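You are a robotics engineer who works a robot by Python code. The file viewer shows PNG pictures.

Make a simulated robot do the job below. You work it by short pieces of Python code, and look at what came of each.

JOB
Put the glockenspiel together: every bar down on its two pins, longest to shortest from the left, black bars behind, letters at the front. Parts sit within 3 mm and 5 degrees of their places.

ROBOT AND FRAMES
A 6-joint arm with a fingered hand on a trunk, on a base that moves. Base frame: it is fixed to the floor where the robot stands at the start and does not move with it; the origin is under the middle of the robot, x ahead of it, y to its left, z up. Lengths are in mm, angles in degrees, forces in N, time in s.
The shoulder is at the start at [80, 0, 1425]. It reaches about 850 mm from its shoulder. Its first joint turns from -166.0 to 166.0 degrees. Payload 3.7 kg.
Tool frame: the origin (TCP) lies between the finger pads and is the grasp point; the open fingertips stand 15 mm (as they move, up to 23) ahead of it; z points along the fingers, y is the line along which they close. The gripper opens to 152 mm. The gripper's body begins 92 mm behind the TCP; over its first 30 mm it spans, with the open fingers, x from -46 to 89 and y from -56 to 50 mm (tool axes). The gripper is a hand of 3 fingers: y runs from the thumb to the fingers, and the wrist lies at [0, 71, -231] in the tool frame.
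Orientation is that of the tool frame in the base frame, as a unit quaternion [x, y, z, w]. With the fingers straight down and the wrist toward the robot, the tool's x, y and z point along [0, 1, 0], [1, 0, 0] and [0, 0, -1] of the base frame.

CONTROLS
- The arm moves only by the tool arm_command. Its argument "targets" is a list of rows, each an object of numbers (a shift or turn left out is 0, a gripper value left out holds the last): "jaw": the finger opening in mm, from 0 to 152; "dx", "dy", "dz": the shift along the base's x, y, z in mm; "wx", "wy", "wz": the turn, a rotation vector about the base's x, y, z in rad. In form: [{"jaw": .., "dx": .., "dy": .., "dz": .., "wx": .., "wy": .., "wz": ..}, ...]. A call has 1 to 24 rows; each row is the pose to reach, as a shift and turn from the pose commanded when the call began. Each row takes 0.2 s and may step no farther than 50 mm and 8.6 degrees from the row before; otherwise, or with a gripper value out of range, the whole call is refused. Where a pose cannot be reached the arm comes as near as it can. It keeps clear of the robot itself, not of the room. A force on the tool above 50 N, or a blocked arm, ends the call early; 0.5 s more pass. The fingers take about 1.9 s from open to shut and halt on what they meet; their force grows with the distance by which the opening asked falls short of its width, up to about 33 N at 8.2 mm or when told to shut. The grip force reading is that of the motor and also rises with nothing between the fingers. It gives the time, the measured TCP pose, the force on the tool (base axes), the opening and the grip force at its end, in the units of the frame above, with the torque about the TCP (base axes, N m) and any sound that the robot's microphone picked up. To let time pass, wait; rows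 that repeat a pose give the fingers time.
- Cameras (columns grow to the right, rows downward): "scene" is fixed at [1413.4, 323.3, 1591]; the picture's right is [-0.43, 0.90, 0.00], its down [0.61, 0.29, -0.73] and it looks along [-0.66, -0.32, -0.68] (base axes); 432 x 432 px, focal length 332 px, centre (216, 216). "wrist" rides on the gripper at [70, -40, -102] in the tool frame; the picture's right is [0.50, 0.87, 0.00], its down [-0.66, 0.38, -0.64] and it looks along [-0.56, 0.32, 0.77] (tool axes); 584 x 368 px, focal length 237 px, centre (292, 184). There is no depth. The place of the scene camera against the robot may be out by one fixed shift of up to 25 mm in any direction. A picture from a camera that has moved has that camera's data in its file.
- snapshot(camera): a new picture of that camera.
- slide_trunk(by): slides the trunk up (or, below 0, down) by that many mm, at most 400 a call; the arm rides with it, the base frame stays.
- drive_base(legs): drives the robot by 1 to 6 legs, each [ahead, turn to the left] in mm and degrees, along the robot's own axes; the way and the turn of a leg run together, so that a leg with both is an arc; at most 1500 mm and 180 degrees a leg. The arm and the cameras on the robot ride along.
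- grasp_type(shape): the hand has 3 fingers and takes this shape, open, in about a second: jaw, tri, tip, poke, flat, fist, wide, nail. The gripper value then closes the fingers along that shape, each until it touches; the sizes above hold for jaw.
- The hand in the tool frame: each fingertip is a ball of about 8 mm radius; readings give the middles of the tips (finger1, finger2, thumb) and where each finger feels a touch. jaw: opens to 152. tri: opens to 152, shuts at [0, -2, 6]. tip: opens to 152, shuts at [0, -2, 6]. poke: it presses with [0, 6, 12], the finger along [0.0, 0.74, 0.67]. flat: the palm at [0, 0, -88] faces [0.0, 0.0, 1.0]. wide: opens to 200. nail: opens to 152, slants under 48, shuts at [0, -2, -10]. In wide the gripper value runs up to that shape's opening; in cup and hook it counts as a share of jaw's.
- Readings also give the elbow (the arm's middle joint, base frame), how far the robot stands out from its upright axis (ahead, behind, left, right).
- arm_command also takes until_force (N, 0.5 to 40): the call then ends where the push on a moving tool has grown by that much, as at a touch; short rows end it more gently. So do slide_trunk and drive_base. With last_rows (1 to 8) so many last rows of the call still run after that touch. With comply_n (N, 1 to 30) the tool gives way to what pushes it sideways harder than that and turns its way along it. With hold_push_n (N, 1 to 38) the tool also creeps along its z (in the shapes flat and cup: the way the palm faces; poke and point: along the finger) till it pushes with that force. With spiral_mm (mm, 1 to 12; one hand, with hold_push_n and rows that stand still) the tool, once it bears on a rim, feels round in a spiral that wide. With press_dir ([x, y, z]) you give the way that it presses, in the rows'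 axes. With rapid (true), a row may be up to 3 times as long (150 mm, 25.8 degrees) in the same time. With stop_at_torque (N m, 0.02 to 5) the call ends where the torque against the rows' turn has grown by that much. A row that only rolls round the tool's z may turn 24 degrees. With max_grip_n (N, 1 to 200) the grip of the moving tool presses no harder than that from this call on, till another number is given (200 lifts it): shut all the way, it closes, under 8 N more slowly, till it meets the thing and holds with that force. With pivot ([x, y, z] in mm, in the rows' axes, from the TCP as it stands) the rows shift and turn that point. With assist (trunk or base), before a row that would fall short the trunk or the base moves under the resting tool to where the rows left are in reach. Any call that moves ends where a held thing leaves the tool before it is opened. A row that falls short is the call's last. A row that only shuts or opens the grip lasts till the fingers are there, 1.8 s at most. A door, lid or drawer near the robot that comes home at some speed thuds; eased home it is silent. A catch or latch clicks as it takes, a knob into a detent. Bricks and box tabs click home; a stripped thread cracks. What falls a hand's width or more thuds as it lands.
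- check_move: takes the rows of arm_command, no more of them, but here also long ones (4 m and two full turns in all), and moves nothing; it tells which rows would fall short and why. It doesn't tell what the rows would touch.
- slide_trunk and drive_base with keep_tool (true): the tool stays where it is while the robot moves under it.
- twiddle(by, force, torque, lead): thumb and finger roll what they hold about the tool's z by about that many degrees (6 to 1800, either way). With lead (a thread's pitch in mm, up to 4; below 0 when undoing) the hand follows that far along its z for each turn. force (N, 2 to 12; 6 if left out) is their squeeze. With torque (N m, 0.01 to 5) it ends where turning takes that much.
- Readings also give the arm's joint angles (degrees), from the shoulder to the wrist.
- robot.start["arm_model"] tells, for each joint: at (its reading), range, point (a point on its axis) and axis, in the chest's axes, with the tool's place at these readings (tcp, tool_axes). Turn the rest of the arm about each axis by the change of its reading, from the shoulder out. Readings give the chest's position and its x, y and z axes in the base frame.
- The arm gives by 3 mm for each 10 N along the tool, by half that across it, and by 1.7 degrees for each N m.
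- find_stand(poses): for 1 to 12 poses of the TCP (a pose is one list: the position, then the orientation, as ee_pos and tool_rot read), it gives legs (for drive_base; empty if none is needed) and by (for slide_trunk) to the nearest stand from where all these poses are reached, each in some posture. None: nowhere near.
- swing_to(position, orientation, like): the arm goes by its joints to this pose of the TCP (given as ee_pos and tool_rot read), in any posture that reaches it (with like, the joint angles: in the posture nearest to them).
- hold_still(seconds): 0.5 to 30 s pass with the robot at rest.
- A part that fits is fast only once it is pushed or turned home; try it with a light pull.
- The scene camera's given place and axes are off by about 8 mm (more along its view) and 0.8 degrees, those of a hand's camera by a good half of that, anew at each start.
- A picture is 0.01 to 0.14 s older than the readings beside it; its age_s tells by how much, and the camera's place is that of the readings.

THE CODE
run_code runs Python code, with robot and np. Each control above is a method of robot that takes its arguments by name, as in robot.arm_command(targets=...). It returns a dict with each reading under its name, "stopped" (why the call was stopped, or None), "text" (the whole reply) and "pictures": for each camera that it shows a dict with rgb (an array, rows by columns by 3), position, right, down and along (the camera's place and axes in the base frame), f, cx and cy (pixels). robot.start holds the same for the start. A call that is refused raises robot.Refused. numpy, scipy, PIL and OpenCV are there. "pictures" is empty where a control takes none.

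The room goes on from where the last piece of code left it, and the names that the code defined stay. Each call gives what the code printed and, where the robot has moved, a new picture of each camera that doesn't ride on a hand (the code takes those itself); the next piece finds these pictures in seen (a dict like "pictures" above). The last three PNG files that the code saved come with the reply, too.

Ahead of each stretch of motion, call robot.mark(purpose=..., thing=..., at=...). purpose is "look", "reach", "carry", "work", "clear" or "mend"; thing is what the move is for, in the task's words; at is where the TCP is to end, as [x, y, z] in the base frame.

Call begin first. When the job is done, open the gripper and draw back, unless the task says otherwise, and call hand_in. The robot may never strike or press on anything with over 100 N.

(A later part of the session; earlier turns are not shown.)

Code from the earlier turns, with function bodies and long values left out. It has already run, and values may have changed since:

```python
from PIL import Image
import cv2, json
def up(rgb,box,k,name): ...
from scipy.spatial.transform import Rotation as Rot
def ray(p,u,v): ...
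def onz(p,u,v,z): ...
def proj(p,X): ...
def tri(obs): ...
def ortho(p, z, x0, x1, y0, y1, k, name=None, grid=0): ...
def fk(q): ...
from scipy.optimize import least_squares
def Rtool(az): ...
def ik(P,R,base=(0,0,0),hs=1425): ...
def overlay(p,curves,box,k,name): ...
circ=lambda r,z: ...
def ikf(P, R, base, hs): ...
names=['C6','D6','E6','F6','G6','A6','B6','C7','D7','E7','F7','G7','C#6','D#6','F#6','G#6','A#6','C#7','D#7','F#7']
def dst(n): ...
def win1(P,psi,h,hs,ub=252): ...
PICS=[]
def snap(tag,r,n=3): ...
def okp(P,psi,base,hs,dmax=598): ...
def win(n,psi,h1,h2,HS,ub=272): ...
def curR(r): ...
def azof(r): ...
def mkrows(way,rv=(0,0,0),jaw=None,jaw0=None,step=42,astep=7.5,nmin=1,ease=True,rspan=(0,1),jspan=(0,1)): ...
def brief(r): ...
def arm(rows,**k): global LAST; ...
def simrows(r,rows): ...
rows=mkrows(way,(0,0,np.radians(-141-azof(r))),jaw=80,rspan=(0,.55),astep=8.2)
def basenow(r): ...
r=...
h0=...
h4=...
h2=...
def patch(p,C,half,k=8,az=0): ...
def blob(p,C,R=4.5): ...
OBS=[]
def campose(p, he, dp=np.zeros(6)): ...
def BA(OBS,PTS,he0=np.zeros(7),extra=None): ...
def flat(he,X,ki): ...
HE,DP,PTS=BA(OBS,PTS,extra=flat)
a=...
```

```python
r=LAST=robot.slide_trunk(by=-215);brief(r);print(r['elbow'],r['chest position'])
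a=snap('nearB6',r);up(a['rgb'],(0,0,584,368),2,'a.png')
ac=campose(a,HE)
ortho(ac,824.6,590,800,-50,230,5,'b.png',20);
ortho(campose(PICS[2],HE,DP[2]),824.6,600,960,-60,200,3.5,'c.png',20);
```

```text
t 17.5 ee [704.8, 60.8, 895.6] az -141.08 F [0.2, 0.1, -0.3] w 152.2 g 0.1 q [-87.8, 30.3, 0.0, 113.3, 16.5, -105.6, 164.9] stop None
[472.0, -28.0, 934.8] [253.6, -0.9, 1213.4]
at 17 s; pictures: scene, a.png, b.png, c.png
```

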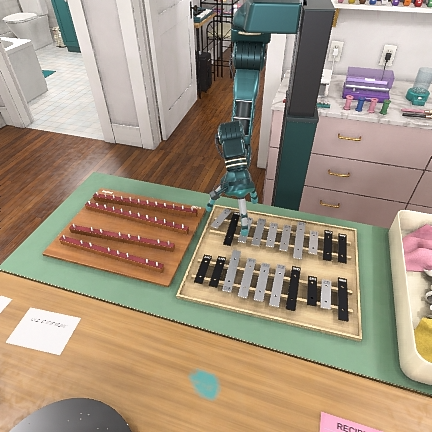

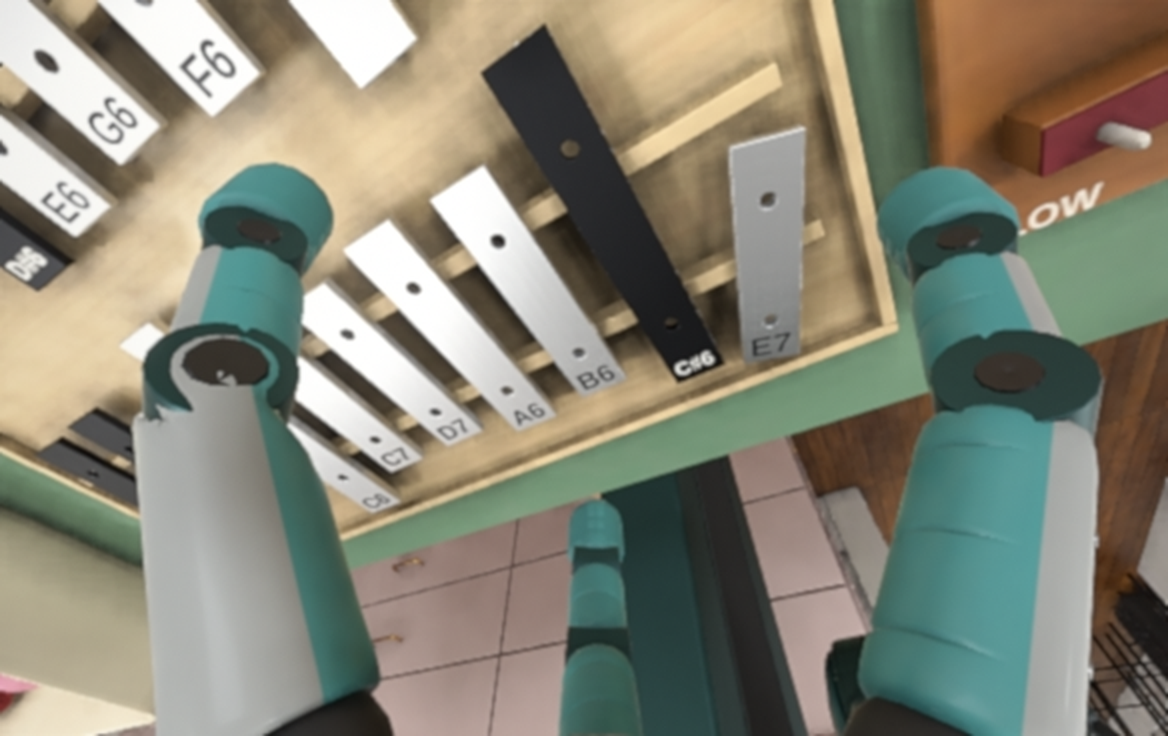

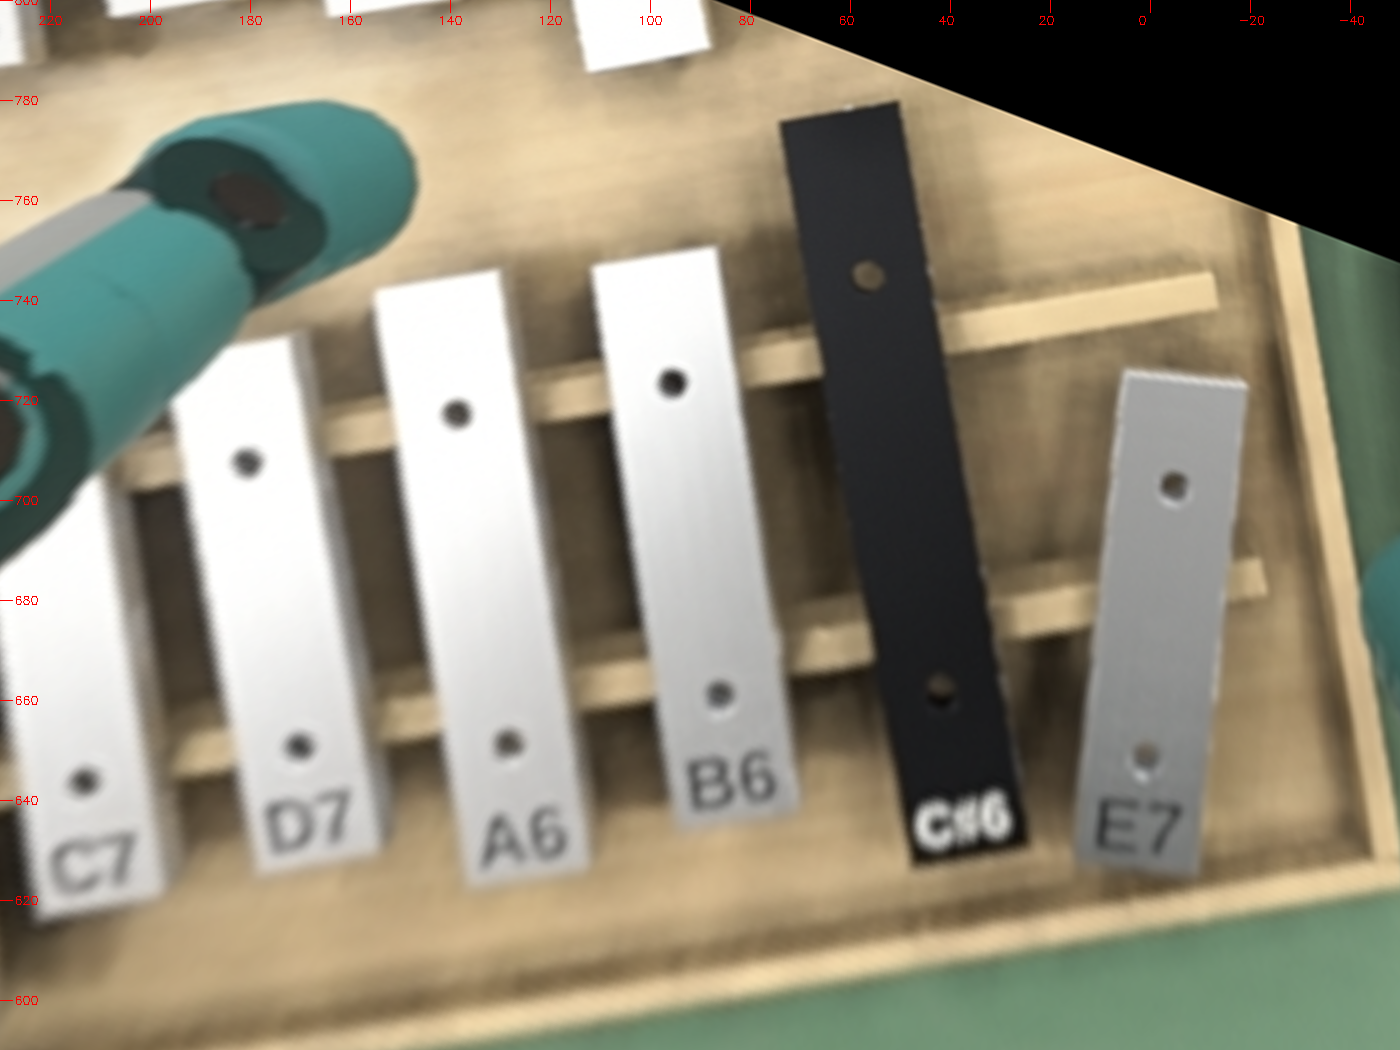

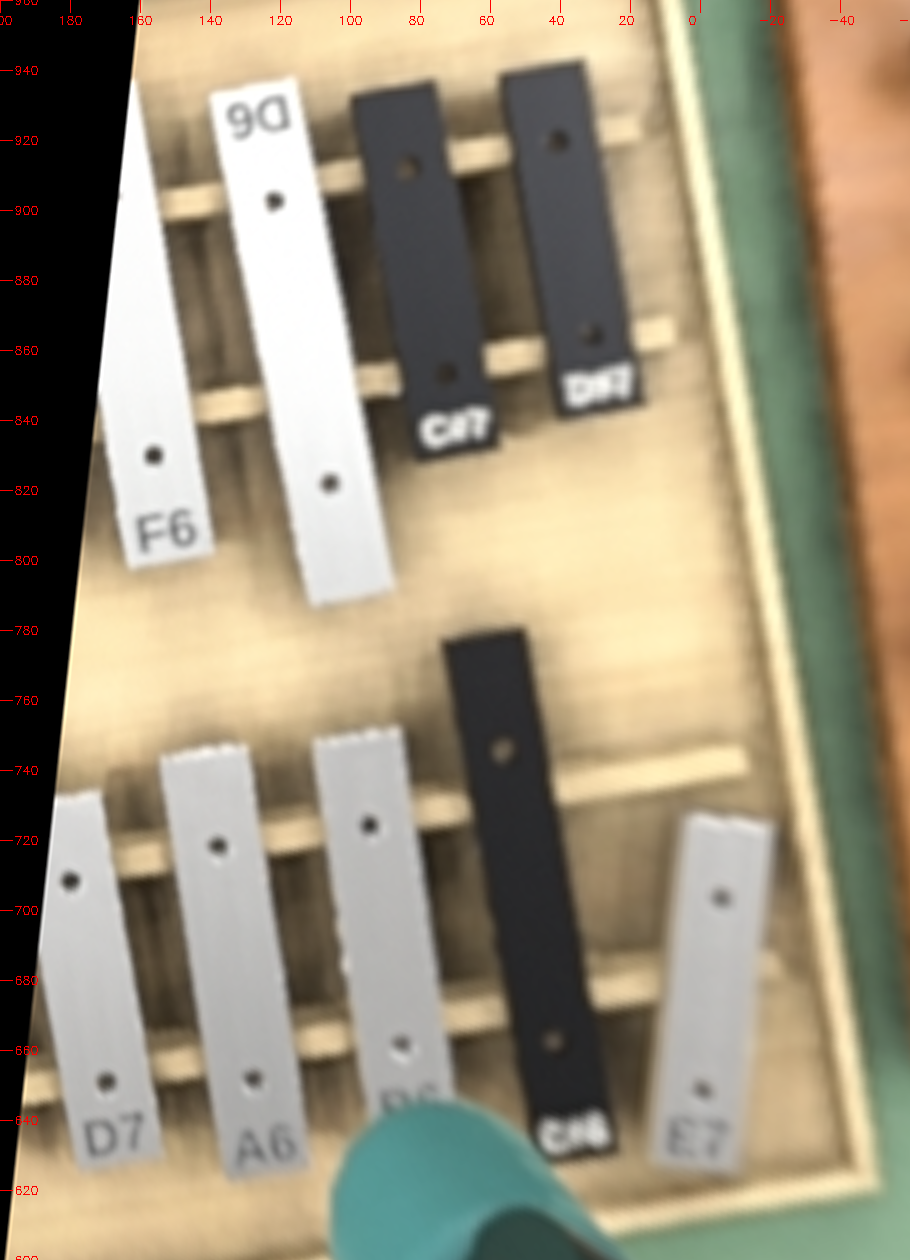

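```python
def zoom(p,box,k,name=None,tick=5):
    im=np.array(Image.fromarray(p['rgb']).crop(box).resize(((box[2]-box[0])*k,(box[3]-box[1])*k),Image.BICUBIC))
    for u in range(box[0]+(-box[0])%tick,box[2],tick):
        c=(u-box[0])*k;cv2.line(im,(c,0),(c,8),(255,0,0),1)
        if u%(2*tick)==0:cv2.putText(im,str(u),(c-12,20),0,.4,(255,0,0),1)
    for v in range(box[1]+(-box[1])%tick,box[3],tick):
        c=(v-box[1])*k;cv2.line(im,(0,c),(8,c),(255,0,0),1)
        if v%(2*tick)==0:cv2.putText(im,str(v),(10,c+4),0,.4,(255,0,0),1)
    if name:Image.fromarray(im).save(name)
    return im
zoom(PICS[5],(0,0,140,100),9,'a.png');zoom(PICS[5],(480,20,584,110),10,'b.png');zoom(PICS[3],(100,0,250,110),8,'c.png');
```

```text
at 17 s; pictures: a.png, b.png, c.png
```

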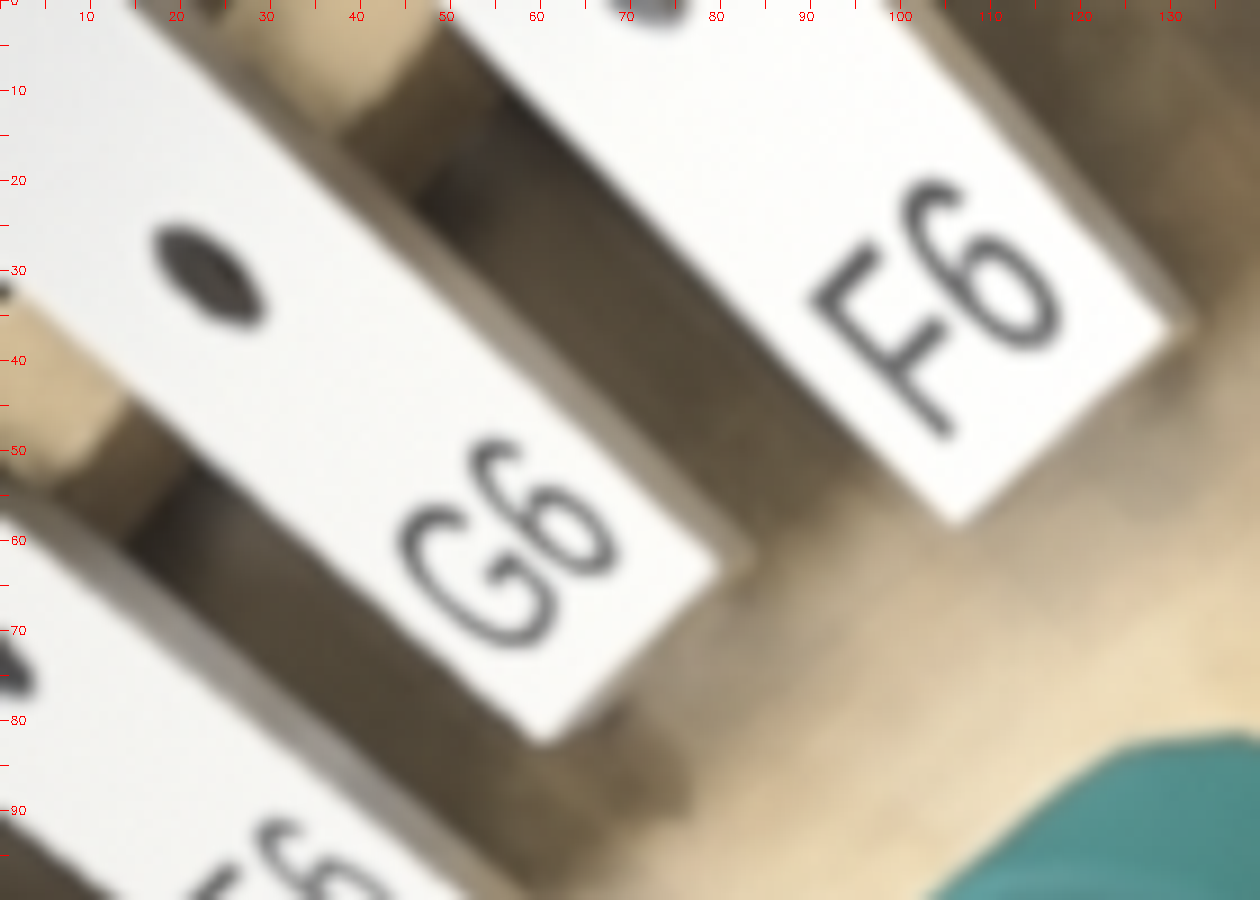

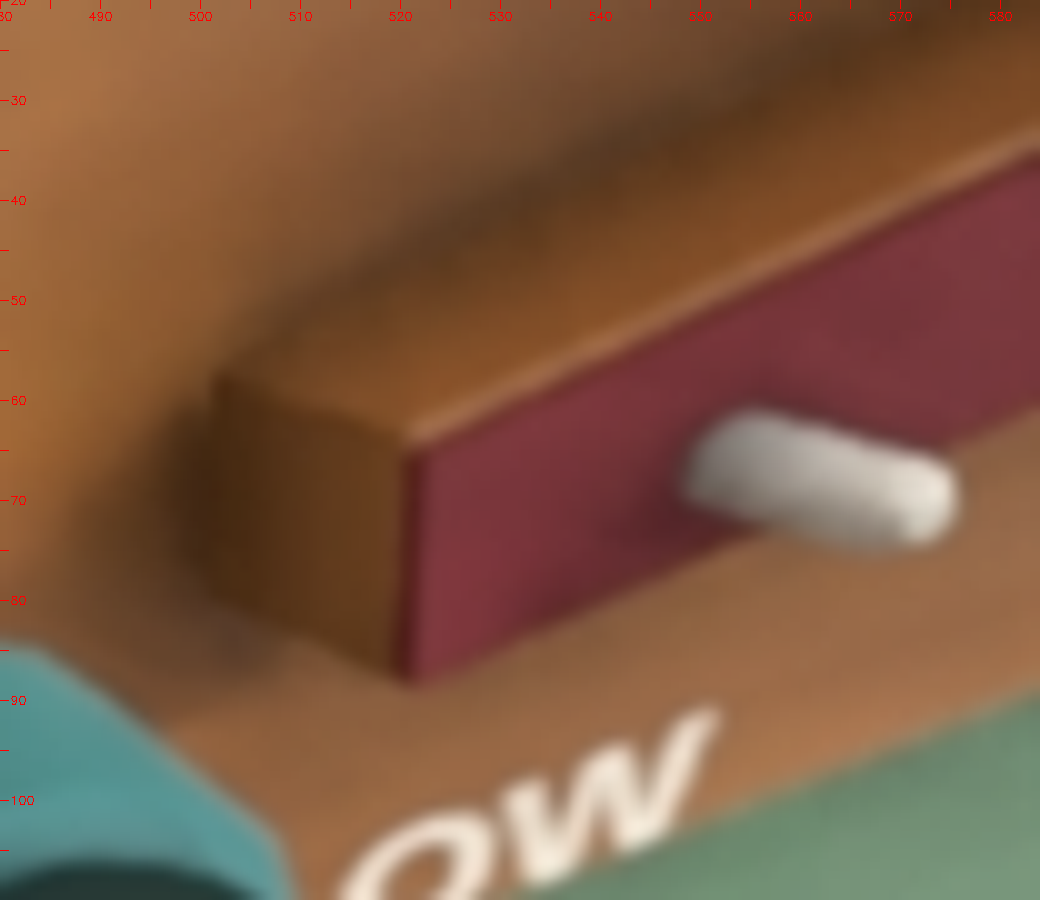

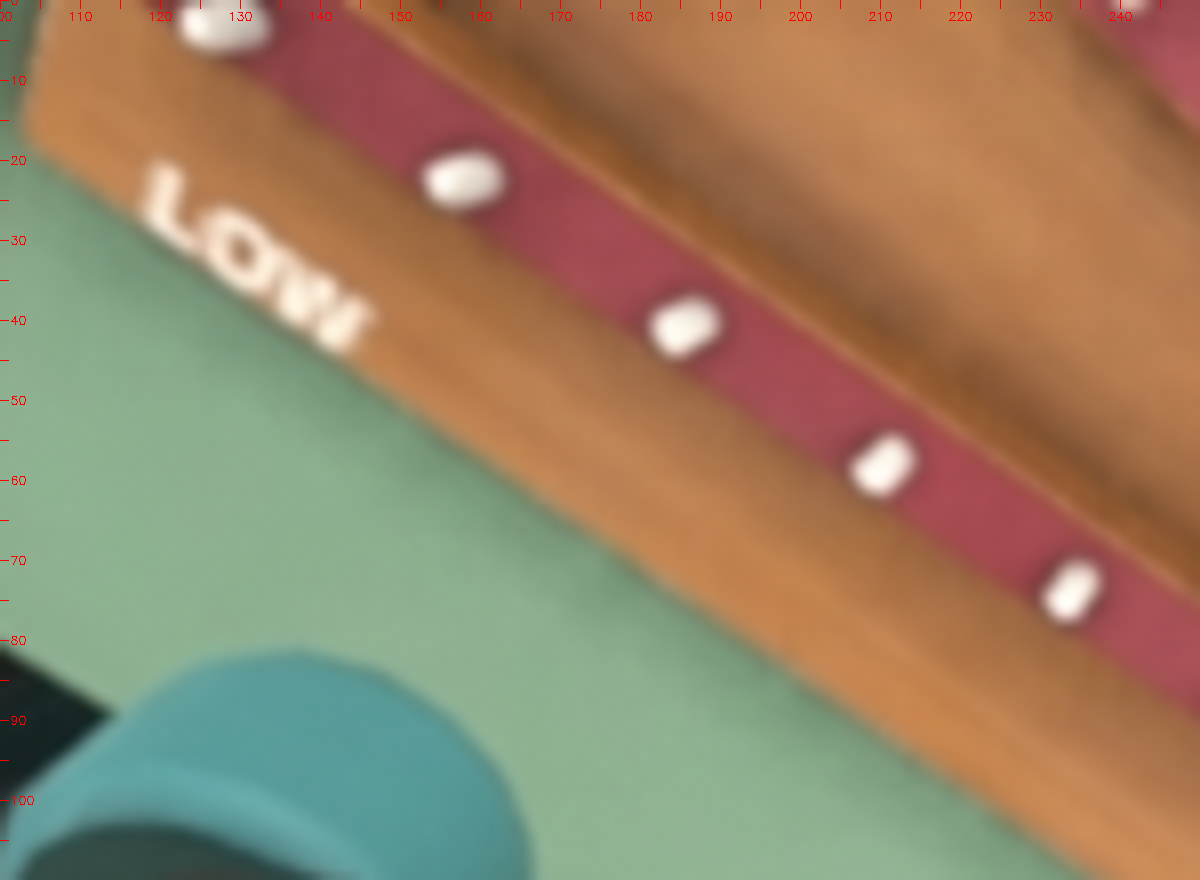

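```python
for n,js in [('B6',(0,1)),('A6',(0,1)),('D7',(0,1)),('C7',(0,)),('C6',(0,)),('E7',(0,1)),('G6',(0,)),('C#6',(1,))]:
    for j in js:
        b=blob(campose(PICS[5],HE),PTS[n,j]);OBS.append((5,(n,j),*b[0],.3 if n!='E7' else .6))
HE,DP,PTS=BA(OBS,PTS,HE,extra=flat)
C=[campose(PICS[i],HE,DP.get(i,np.zeros(6))) for i in range(len(PICS))]
ZT=PTS['B6',0][2];print('top',ZT,PTS['E7',0],PTS['E7',1])
def drop(p,uv1,z1,uv2):
    X=onz(p,*uv1,z1);zs=np.arange(-40,40,.05);e=np.linalg.norm(proj(p,X+zs[:,None]*[0,0,1])-uv2,axis=1);return X.round(1),zs[e.argmin()].round(2),e.min().round(2)
print('thick',drop(C[5],(80.3,62.8),ZT,(84,61.3)),drop(C[5],(130.2,36.3),ZT,(133,35.3)))
print('width',np.linalg.norm(onz(C[5],80.3,62.8,ZT)-onz(C[5],60.3,83.3,ZT)),np.linalg.norm(onz(C[5],130.2,36.3,ZT)-onz(C[5],106.2,59,ZT)))
print('rail end',tri([(C[5],388,31.5),(C[2],*proj(C[2],[747,-12,824.6])),(C[4],340.5,7)]))
print('felt corner',tri([(C[5],521.5,88.7),(C[4],406.5,34.3),(C[2],221,187.5)]))
zoom(PICS[4],(390,0,470,50),14,'a.png');zoom(PICS[2],(200,150,390,290),7,'b.png');zoom(PICS[5],(340,10,450,140),9,'c.png');
```

```text
he [ 3.9  -6.03 -0.34] [ 0.63 -0.22 -0.15] -0.0004 sd [0.93 1.03 2.56] [0.1  0.1  0.22] 0.0023
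1 tray0 38 rms 0.13 [ 0.   0.2 -0.1] [0.03 0.04 0.  ]
2 sweep1 17 rms 0.22 [-0.2 -0.1  0.1] [0.01 0.03 0.04]
4 overB6 27 rms 0.17 [-0.1  0.3 -0.3] [ 0.    0.04 -0.01]
5 nearB6 12 rms 0.11 [ 0.2 -0.4  0.2] [-0.01  0.02 -0.02]
top 823.6250633097799 [ 6.48767307e+02 -4.15933953e-01  8.23828867e+02] [703.67555537  -5.88333559 823.71681409]
thick (array([802.1, 182.8, 823.6]), np.float64(-3.7), np.float64(0.17)) (array([801.9, 139.1, 823.6]), np.float64(-3.45), np.float64(0.14))
width 25.974818662062084 25.600467662086448
rail end (array([745.25271922, -15.65359341, 818.09217522]), [0.5, 0.2, 0.6])
felt corner (array([684.97257099, -89.49223011, 834.98659873]), [0.4, 1.4, 1.0])
at 17 s; pictures: a.png, b.png, c.png
```

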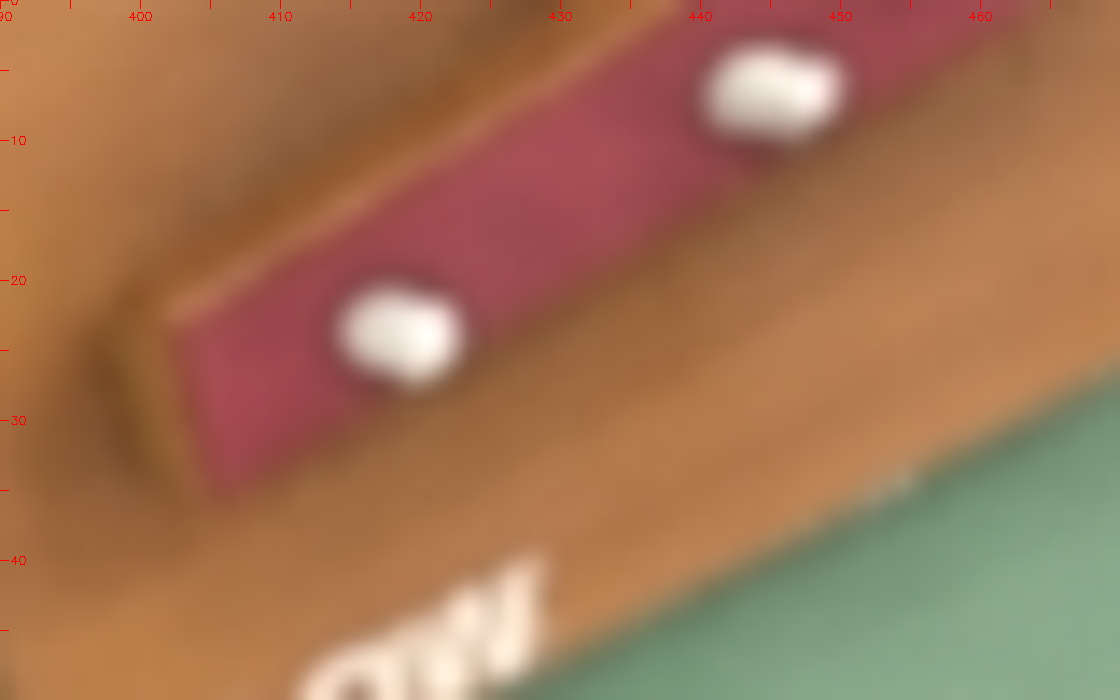

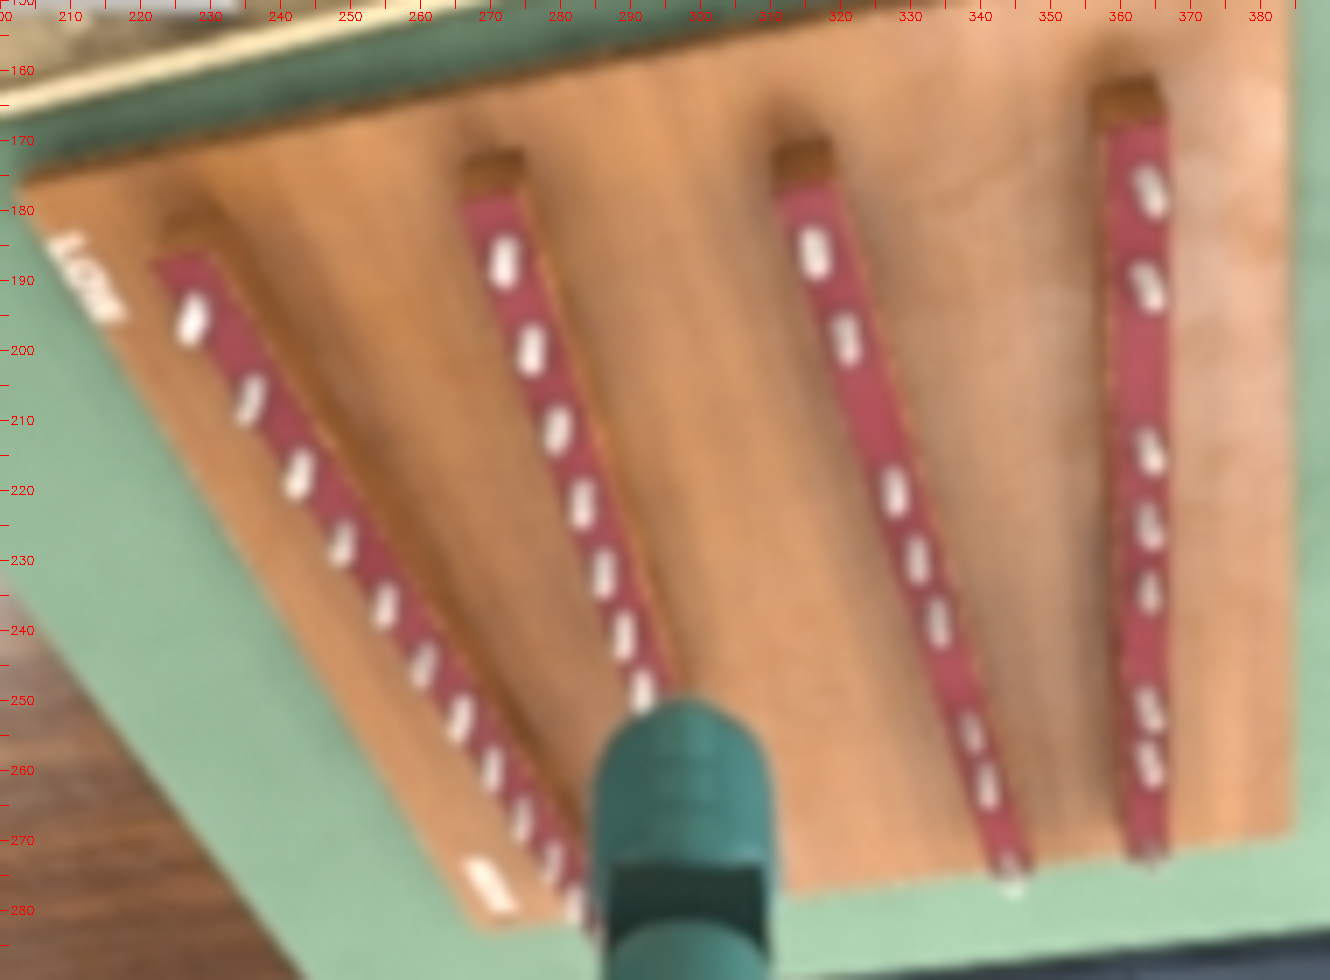

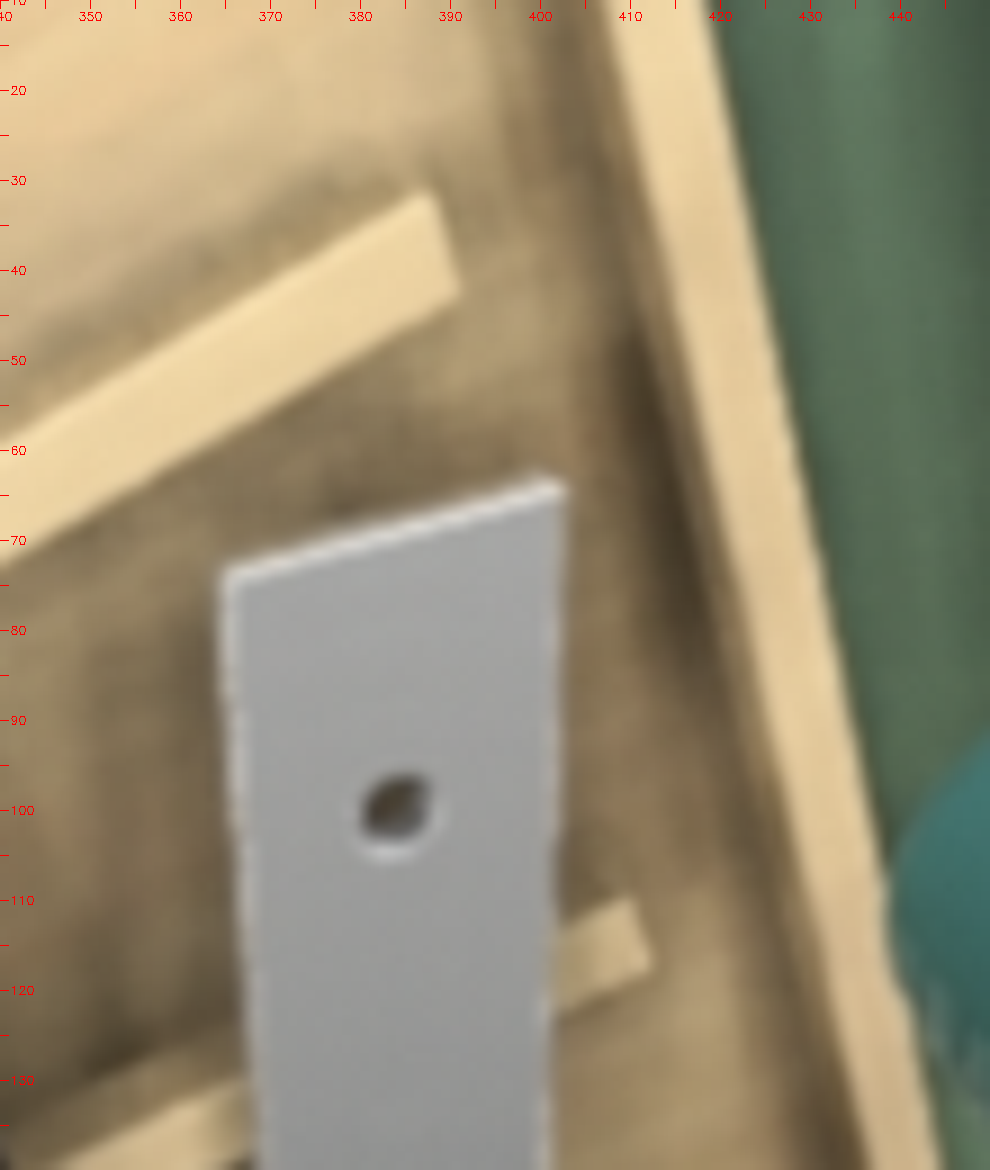

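```python
print('pin',drop(C[5],(553.5,66.8),835,(572.3,69.8)),drop(C[5],(553.5,66.8),835,(567.5,69.1)))
print('pin dia',np.linalg.norm(onz(C[5],560.5,61.8,840)-onz(C[5],558,73.6,840)),'tip',np.linalg.norm(onz(C[5],573,65.3,848)-onz(C[5],571.6,74.6,848)))
print('felt',tri([(C[5],521.5,88.7),(C[4],405.2,36),(C[2],221.6,187.3)]),tri([(C[5],522.5,65.8),(C[4],403.2,24),(C[2],229.7,185.5)]))
print('rail ht',drop(C[5],(521,63.5),834,(502,57.3)))
print('strip',tri([(C[5],388,30.8),(C[4],340.5,7)]),onz(C[5],388,30.8,819.4),onz(C[5],391.3,42.7,819.4),onz(C[5],410.3,109.5,819.4),onz(C[5],412.7,117.7,819.4))
print('strip ht',drop(C[5],(37.5,15),819.4,(46,22.5)))
im=ortho(C[5],819.4,600,780,-50,150,6,'a.png',20)
def fingers(p):
    Rt=Rot.from_quat(p['quat']).as_matrix();return p['ee']+p['tips']@Rt.T
def ball(p,c,r,n=40):
    d=c-p['position'];L=np.linalg.norm(d);d/=L;a=np.cross(d,[0.3,0.2,1]);a/=np.linalg.norm(a);b=np.cross(d,a);t=np.linspace(0,2*np.pi,n,endpoint=False)
    return c-d*r*r/L+r*np.sqrt(1-(r/L)**2)*(np.cos(t)[:,None]*a+np.sin(t)[:,None]*b)
q=campose(PICS[5],HE)
overlay(q,[(ball(q,c,8),(255,0,0)) for c in fingers(q)],(60,40,560,330),3,'b.png');
```

```text
pin (array([ 693. , -105.1,  835. ]), np.float64(12.65), np.float64(2.76)) (array([ 693. , -105.1,  835. ]), np.float64(9.55), np.float64(1.99))
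pin dia 7.3808543449894914 tip 5.819808217290438
felt (array([685.34111332, -88.22774308, 835.89532369]), [0.4, 0.3, 0.5]) (array([699.94131611, -87.74328507, 833.07859946]), [0.6, 0.5, 0.9])
rail ht (array([701.8, -86.5, 834. ]), np.float64(-17.75), np.float64(0.31))
strip (array([745.00221201, -16.28301327, 814.81738872]), [0.4, 0.4]) [745.79089167 -14.82887128 819.4       ] [738.27816427 -16.06789183 819.4       ] [686.82371531 -24.87465582 819.4       ] [679.15224777 -26.23424521 819.4       ]
strip ht (array([831.8, 187.2, 819.4]), np.float64(-5.8), np.float64(8.4))
at 17 s; pictures: a.png, b.png
```

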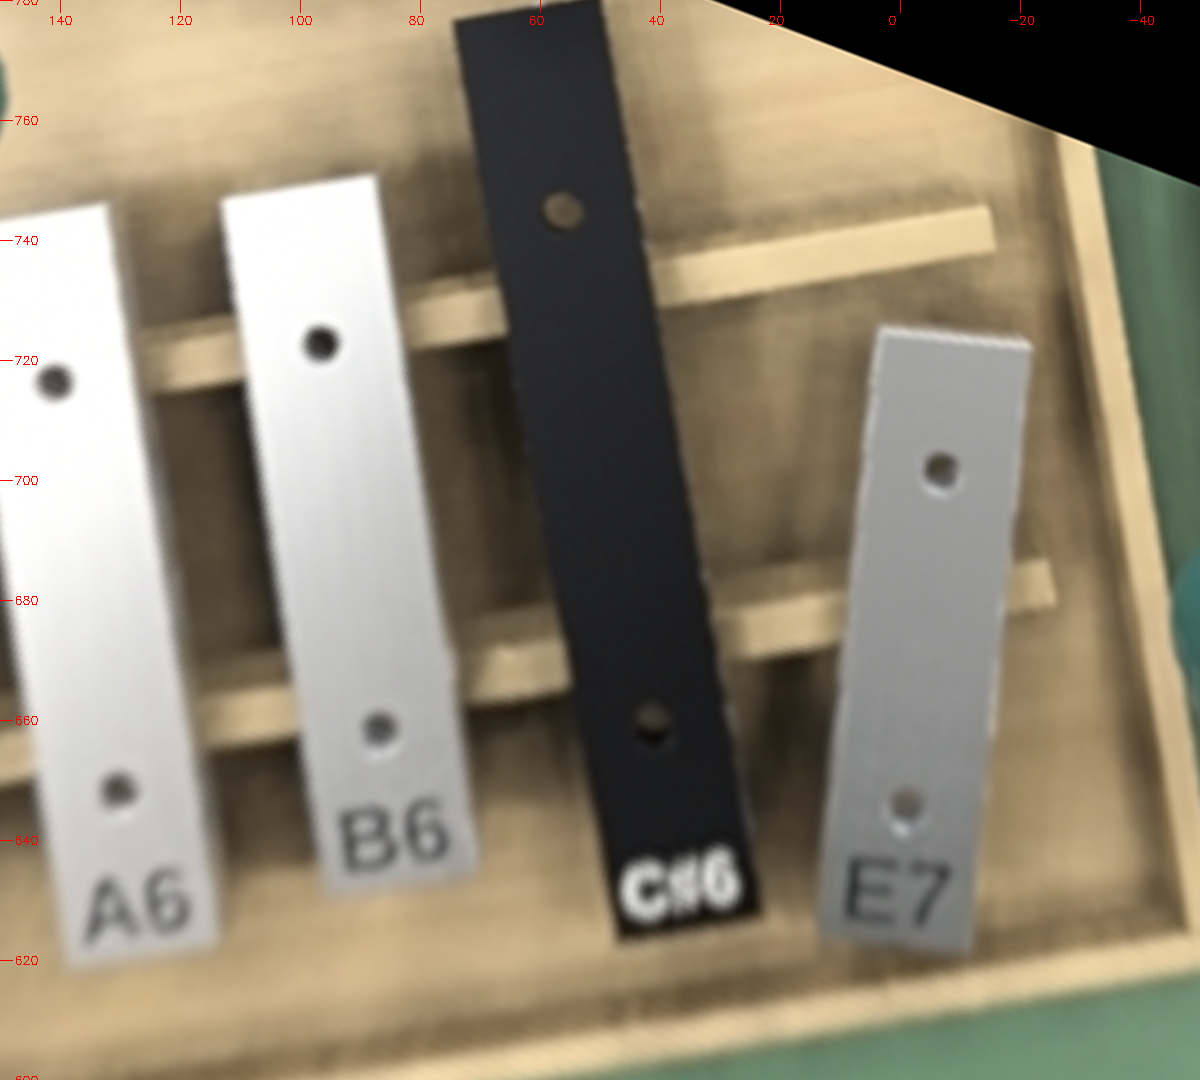

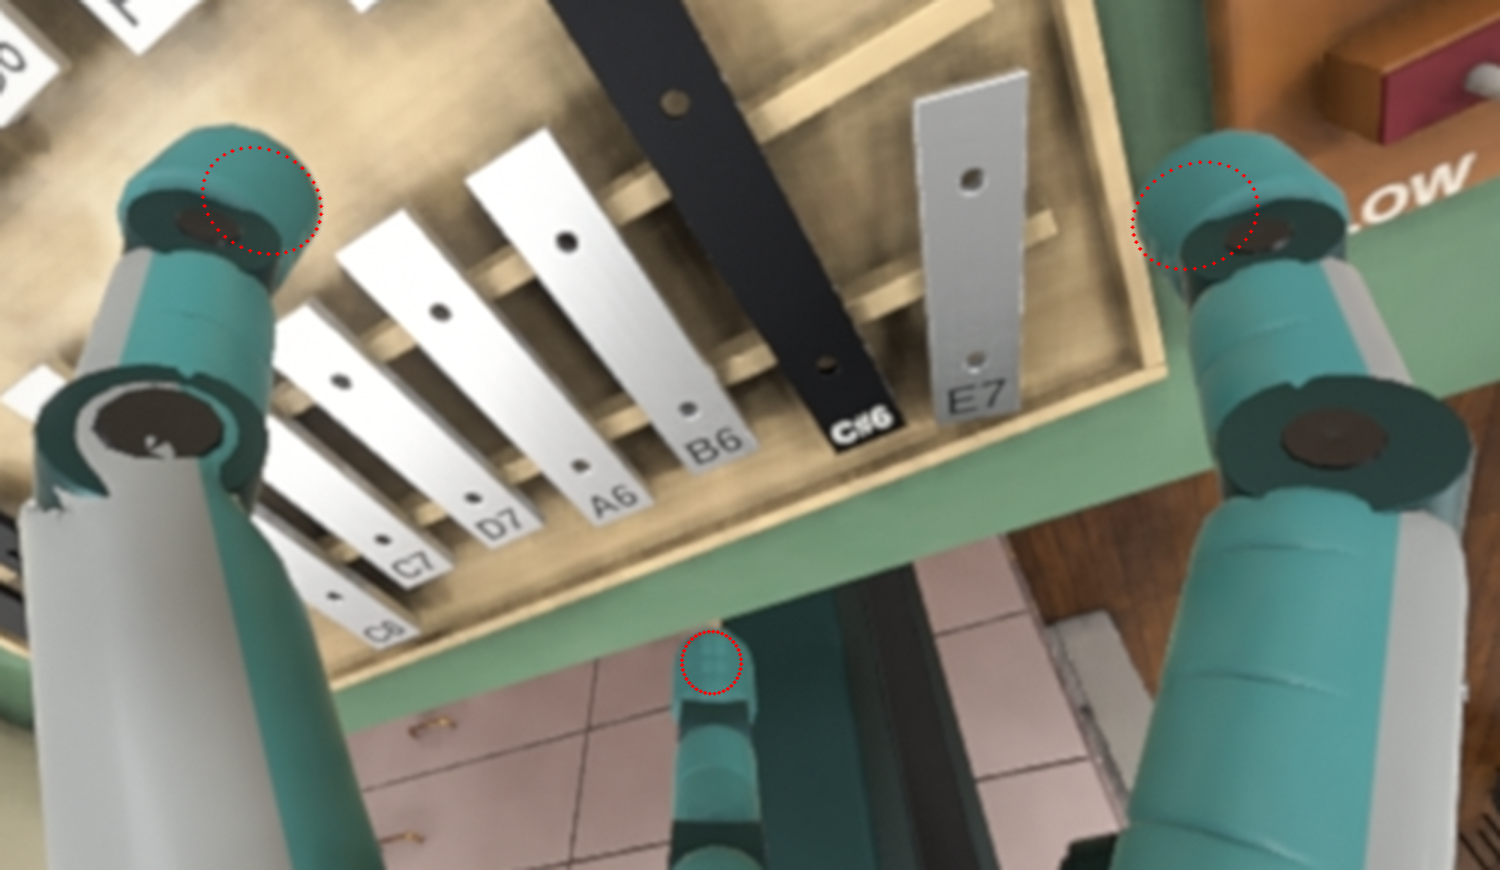

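```python
def ax(deg):
    a=np.radians(deg);return np.array([np.cos(a),np.sin(a),0]),np.array([-np.sin(a),np.cos(a),0])
def samp(p,P,lin=False):
    uv=(proj(p,P)-.5).astype(np.float32);sh=uv.shape[:-1];uv2=uv.reshape(-1,sh[-1],2) if len(sh)>1 else uv[None]
    im=p['rgb'].astype(np.float32)
    if lin: im=(im/255)**2.2
    o=cv2.remap(im,uv2[...,0],uv2[...,1],cv2.INTER_CUBIC,borderValue=np.nan).reshape(*sh,3)
    bad=(uv[...,0]<1)|(uv[...,1]<1)|(uv[...,0]>im.shape[1]-2)|(uv[...,1]>im.shape[0]-2);o[bad]=np.nan;return o
def ortho2(p,z,deg,u0,u1,v0,v1,k,name=None,grid=20,marks=()):
    a,b=ax(deg);us=u1-(np.arange(int((u1-u0)*k))+.5)/k;vs=v1-(np.arange(int((v1-v0)*k))+.5)/k
    P=us[:,None,None]*a+vs[None,:,None]*b+[0,0,z];im=np.nan_to_num(samp(p,P)).clip(0,255).astype(np.uint8)
    for x in range(int(np.ceil(u0/grid)*grid),int(u1)+1,grid):
        r_=int((u1-x)*k);cv2.line(im,(0,r_),(12,r_),(255,0,0),1);cv2.putText(im,str(x),(14,r_+4),0,.4,(255,0,0),1)
    for y in range(int(np.ceil(v0/grid)*grid),int(v1)+1,grid):
        c=int((v1-y)*k);cv2.line(im,(c,0),(c,12),(255,0,0),1);cv2.putText(im,str(y),(c-12,24),0,.4,(255,0,0),1)
    for X,rad,col in marks: cv2.circle(im,(int(((v1-X@b)*k-.5)*16),int(((u1-X@a)*k-.5)*16)),int(rad*k*16),col,1,cv2.LINE_AA,4)
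    if name:Image.fromarray(im).save(name)
    return im
TA=9.6;TU,TV=ax(TA)
near=['A#6','G#6','F7','C6','C7','D7','A6','B6','C#6'];far=['F#6','G7','F#7','D#6','E6','G6','F6','D6','C#7','D#7']
BAR={n:(PTS[n,0]+PTS[n,1])/2 for n in names}
for row,u0 in ((near,699),(far,885)):
    gaps=[(BAR[a]+BAR[b])@TV/2 for a,b in zip(row,row[1:])]
    print('gaps',[round((BAR[a]-BAR[b])@TV,1) for a,b in zip(row,row[1:])]);print('u',[round(BAR[a]@TU,1) for a in row])
    for ip in (1,2,4,5):
        for du in (-30,30):
            out=[]
            for v in gaps:
                us=u0+du+np.arange(-10,10,.2);pr=samp(C[ip],us[:,None,None]*TU+(v+np.arange(-3,3.1,1))[None,:,None]*TV+[0,0,819.4],True)[...,0].mean(1)
                if np.isnan(pr).any(): out.append(None);continue
                cv=np.convolve(pr,np.ones(40)/40,'same');out.append(float(round(us[cv.argmax()],1)))
            print(ip,du,out)
```

```text
gaps [np.float64(43.4), np.float64(43.4), np.float64(43.1), np.float64(43.0), np.float64(43.1), np.float64(42.5), np.float64(43.7), np.float64(42.7)]
u [np.float64(701.5), np.float64(699.9), np.float64(699.5), np.float64(699.4), np.float64(701.2), np.float64(699.2), np.float64(697.4), np.float64(698.2), np.float64(702.2)]
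1 -30 [670.0, 670.0, 669.8, 669.6, 669.6, 669.4, 669.4, 669.4]
1 30 [729.6, 729.6, 729.6, 729.6, 729.8, 729.6, 729.2, 728.8]
2 -30 [None, None, None, None, None, 669.4, 669.2, 669.2]
2 30 [None, None, None, None, None, 729.8, 729.4, 729.6]
4 -30 [670.0, 670.0, 669.8, 670.0, 669.8, 669.6, 669.6, 669.4]
4 30 [725.0, 730.2, 730.2, 729.8, 729.8, 729.6, 729.2, 729.4]
5 -30 [675.0, 675.0, 663.0, 670.0, 669.8, 669.8, 669.8, 669.8]
5 30 [730.0, 727.2, 735.0, 725.0, 729.8, 729.6, 729.4, 729.6]
gaps [np.float64(43.1), np.float64(36.9), np.float64(49.4), np.float64(42.8), np.float64(43.2), np.float64(43.1), np.float64(47.1), np.float64(38.8), np.float64(43.3)]
u [np.float64(885.8), np.float64(883.1), np.float64(882.1), np.float64(883.6), np.float64(886.1), np.float64(886.0), np.float64(882.1), np.float64(869.3), np.float64(884.1), np.float64(886.2)]
1 -30 [855.8, 855.6, 855.4, 855.6, 855.4, 855.2, 855.2, 854.8, 854.8]
1 30 [916.6, 921.0, 915.6, 915.6, 915.8, 915.2, 915.2, 915.0, 921.0]
2 -30 [None, None, None, None, None, None, 855.2, 855.2, 855.2]
2 30 [None, None, None, None, None, None, 915.0, 915.2, 915.0]
4 -30 [855.6, 855.6, 855.6, 855.4, 855.4, None, None, None, None]
4 30 [915.8, 915.8, None, None, None, None, None, None, None]
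5 -30 [None, None, None, None, None, None, None, None, None]
5 30 [None, None, None, None, None, None, None, None, None]
at 17 s; pictures: none, as the robot has not moved
```

```python
def ee(p):
    return .5*(p['ee']+p['position']-Rot.from_quat(p['quat']).as_matrix()@np.array([69.6,-40.2,-102.]))
def baryaw(n): d=PTS[n,1]-PTS[n,0];return np.degrees(np.arctan2(d[1],d[0]))
def grasp_xy(n,uabs,lat=7.2):
    a,b=ax(baryaw(n));c=BAR[n];return c+a*(uabs-c@TU)/(a@TU)+b*lat
G=grasp_xy('B6',699.5-18.3);print(G,baryaw('B6'))
tgt=np.array([G[0],G[1],858.]);D=tgt-ee(PICS[5])
s=np.linspace(0,1,20)[1:];way=np.stack([D[0]*np.sin(s*np.pi/2),D[1]*np.sin(s*np.pi/2),D[2]*s**1.5],1)
rows=mkrows(way,(0,0,np.radians(baryaw('B6')-150-azof(r))),jaw=42,nmin=7)
r=arm(rows);print(r['text'])
a=snap('preB6',r);q=campose(a,HE)
overlay(q,[(ball(q,c,8),(255,0,0)) for c in fingers(q)]+[(np.array([PTS['B6',0],PTS['B6',1]]),(0,255,0))],(140,20,440,280),4,'a.png');
```

```text
[674.99699171  94.69031819 823.64129637] 8.51971518139496
t 19.3 ee [674.1, 94.0, 857.9] az -141.08 F [0.2, -0.2, -0.5] w 54.7 g 0.0 q [-94.0, 23.5, 0.0, 115.5, 12.2, -100.2, 167.6] stop None
clock: 19.3
ee_pos: [674.1, 94.0, 857.9]
tool_rot: [0.902, -0.431, 0.001, -0.001]
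ft_force: [0.2, -0.2, -0.5]
wrist_torque: [-0.01, -0.04, 0.0]
gripper_width: 54.7
grip_force: 0.0
shape: jaw
fingertips: [[27.2, 16.8, 7.1], [-26.8, 15.7, 6.5], [-0.8, -41.9, 7.1]]
joint angles: [-94.0, 23.5, 0.0, 115.5, 12.2, -100.2, 167.6]
elbow: [431.0, -20.6, 912.8]
joints allow a turn about the tool's z of: [0.0, -50.0]
trunk travel left (down, up): [-571.0, 269.0]
robot x, y, heading: [256.4, 0.5, -74.1]
stands out: [268.0, 268.0, 521.0, 304.0]
chest position: [253.8, -1.0, 1213.3]
chest axes: [[0.2769, -0.9609, 0.0], [0.9609, 0.2769, -0.0002], [0.0002, 0.0001, 1.0]]
stops so far: 1
at 19 s; pictures: scene, a.png
```

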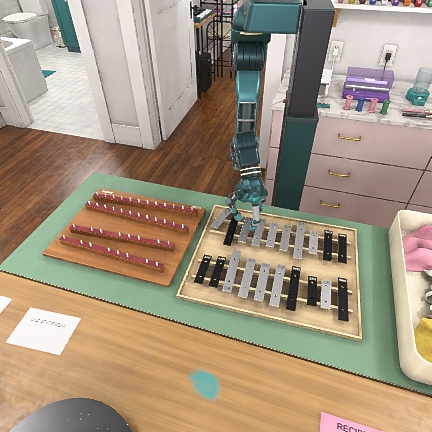

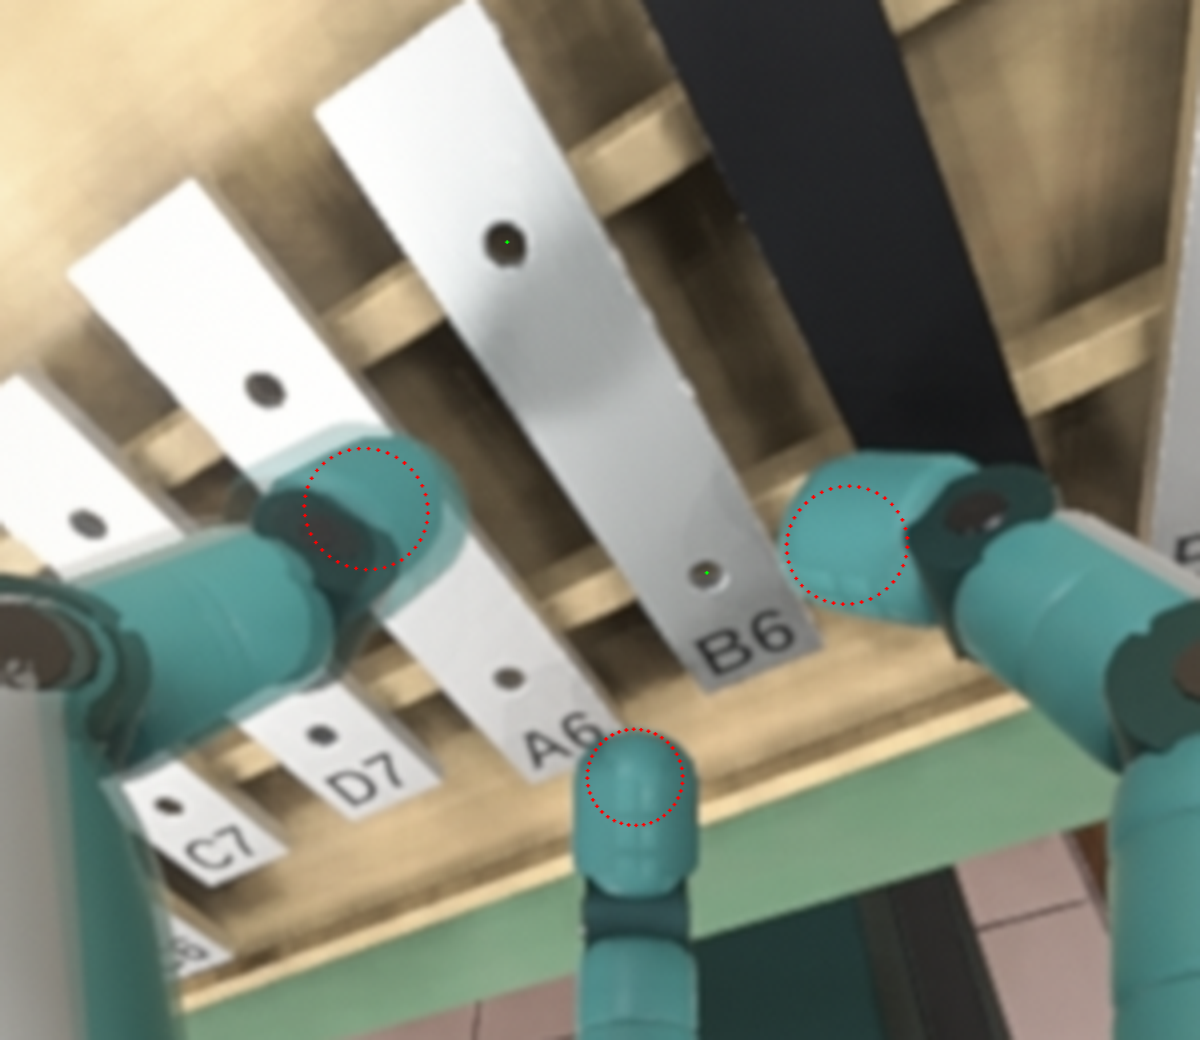

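```python
cm=robot.check_move(targets=[{'dz':0}]);print(cm)
s=robot.snapshot(camera='wrist');print(s['text'],s['taken'])
PICS.pop();a=snap('preB6',r);q=campose(a,HE)
tp=np.array([[25,14.4,6.8],[-25,14.4,6.5],[0,-28.9,7]]);Rt=curR(r)
overlay(q,[(ball(q,ee(a)+Rt@c,8),(255,0,0)) for c in tp]+[(np.array([PTS['B6',0],PTS['B6',1]]),(0,255,0))],(190,90,400,260),6,'a.png');
```

```text
{'stopped': None, 'text': 'every row is in reach\nfingertips at the last pose, as now bent (base frame): [[680.0, 63.0, 851.0], [646.0, 105.0, 851.0], [703.0, 116.0, 851.0]]', 'every row is in reach': '', 'fingertips at the last pose, as now bent (base frame)': [[680.0, 63.0, 851.0], [646.0, 105.0, 851.0], [703.0, 116.0, 851.0]], 'pictures': {}}
taken
at 19 s; pictures: scene, a.png
```

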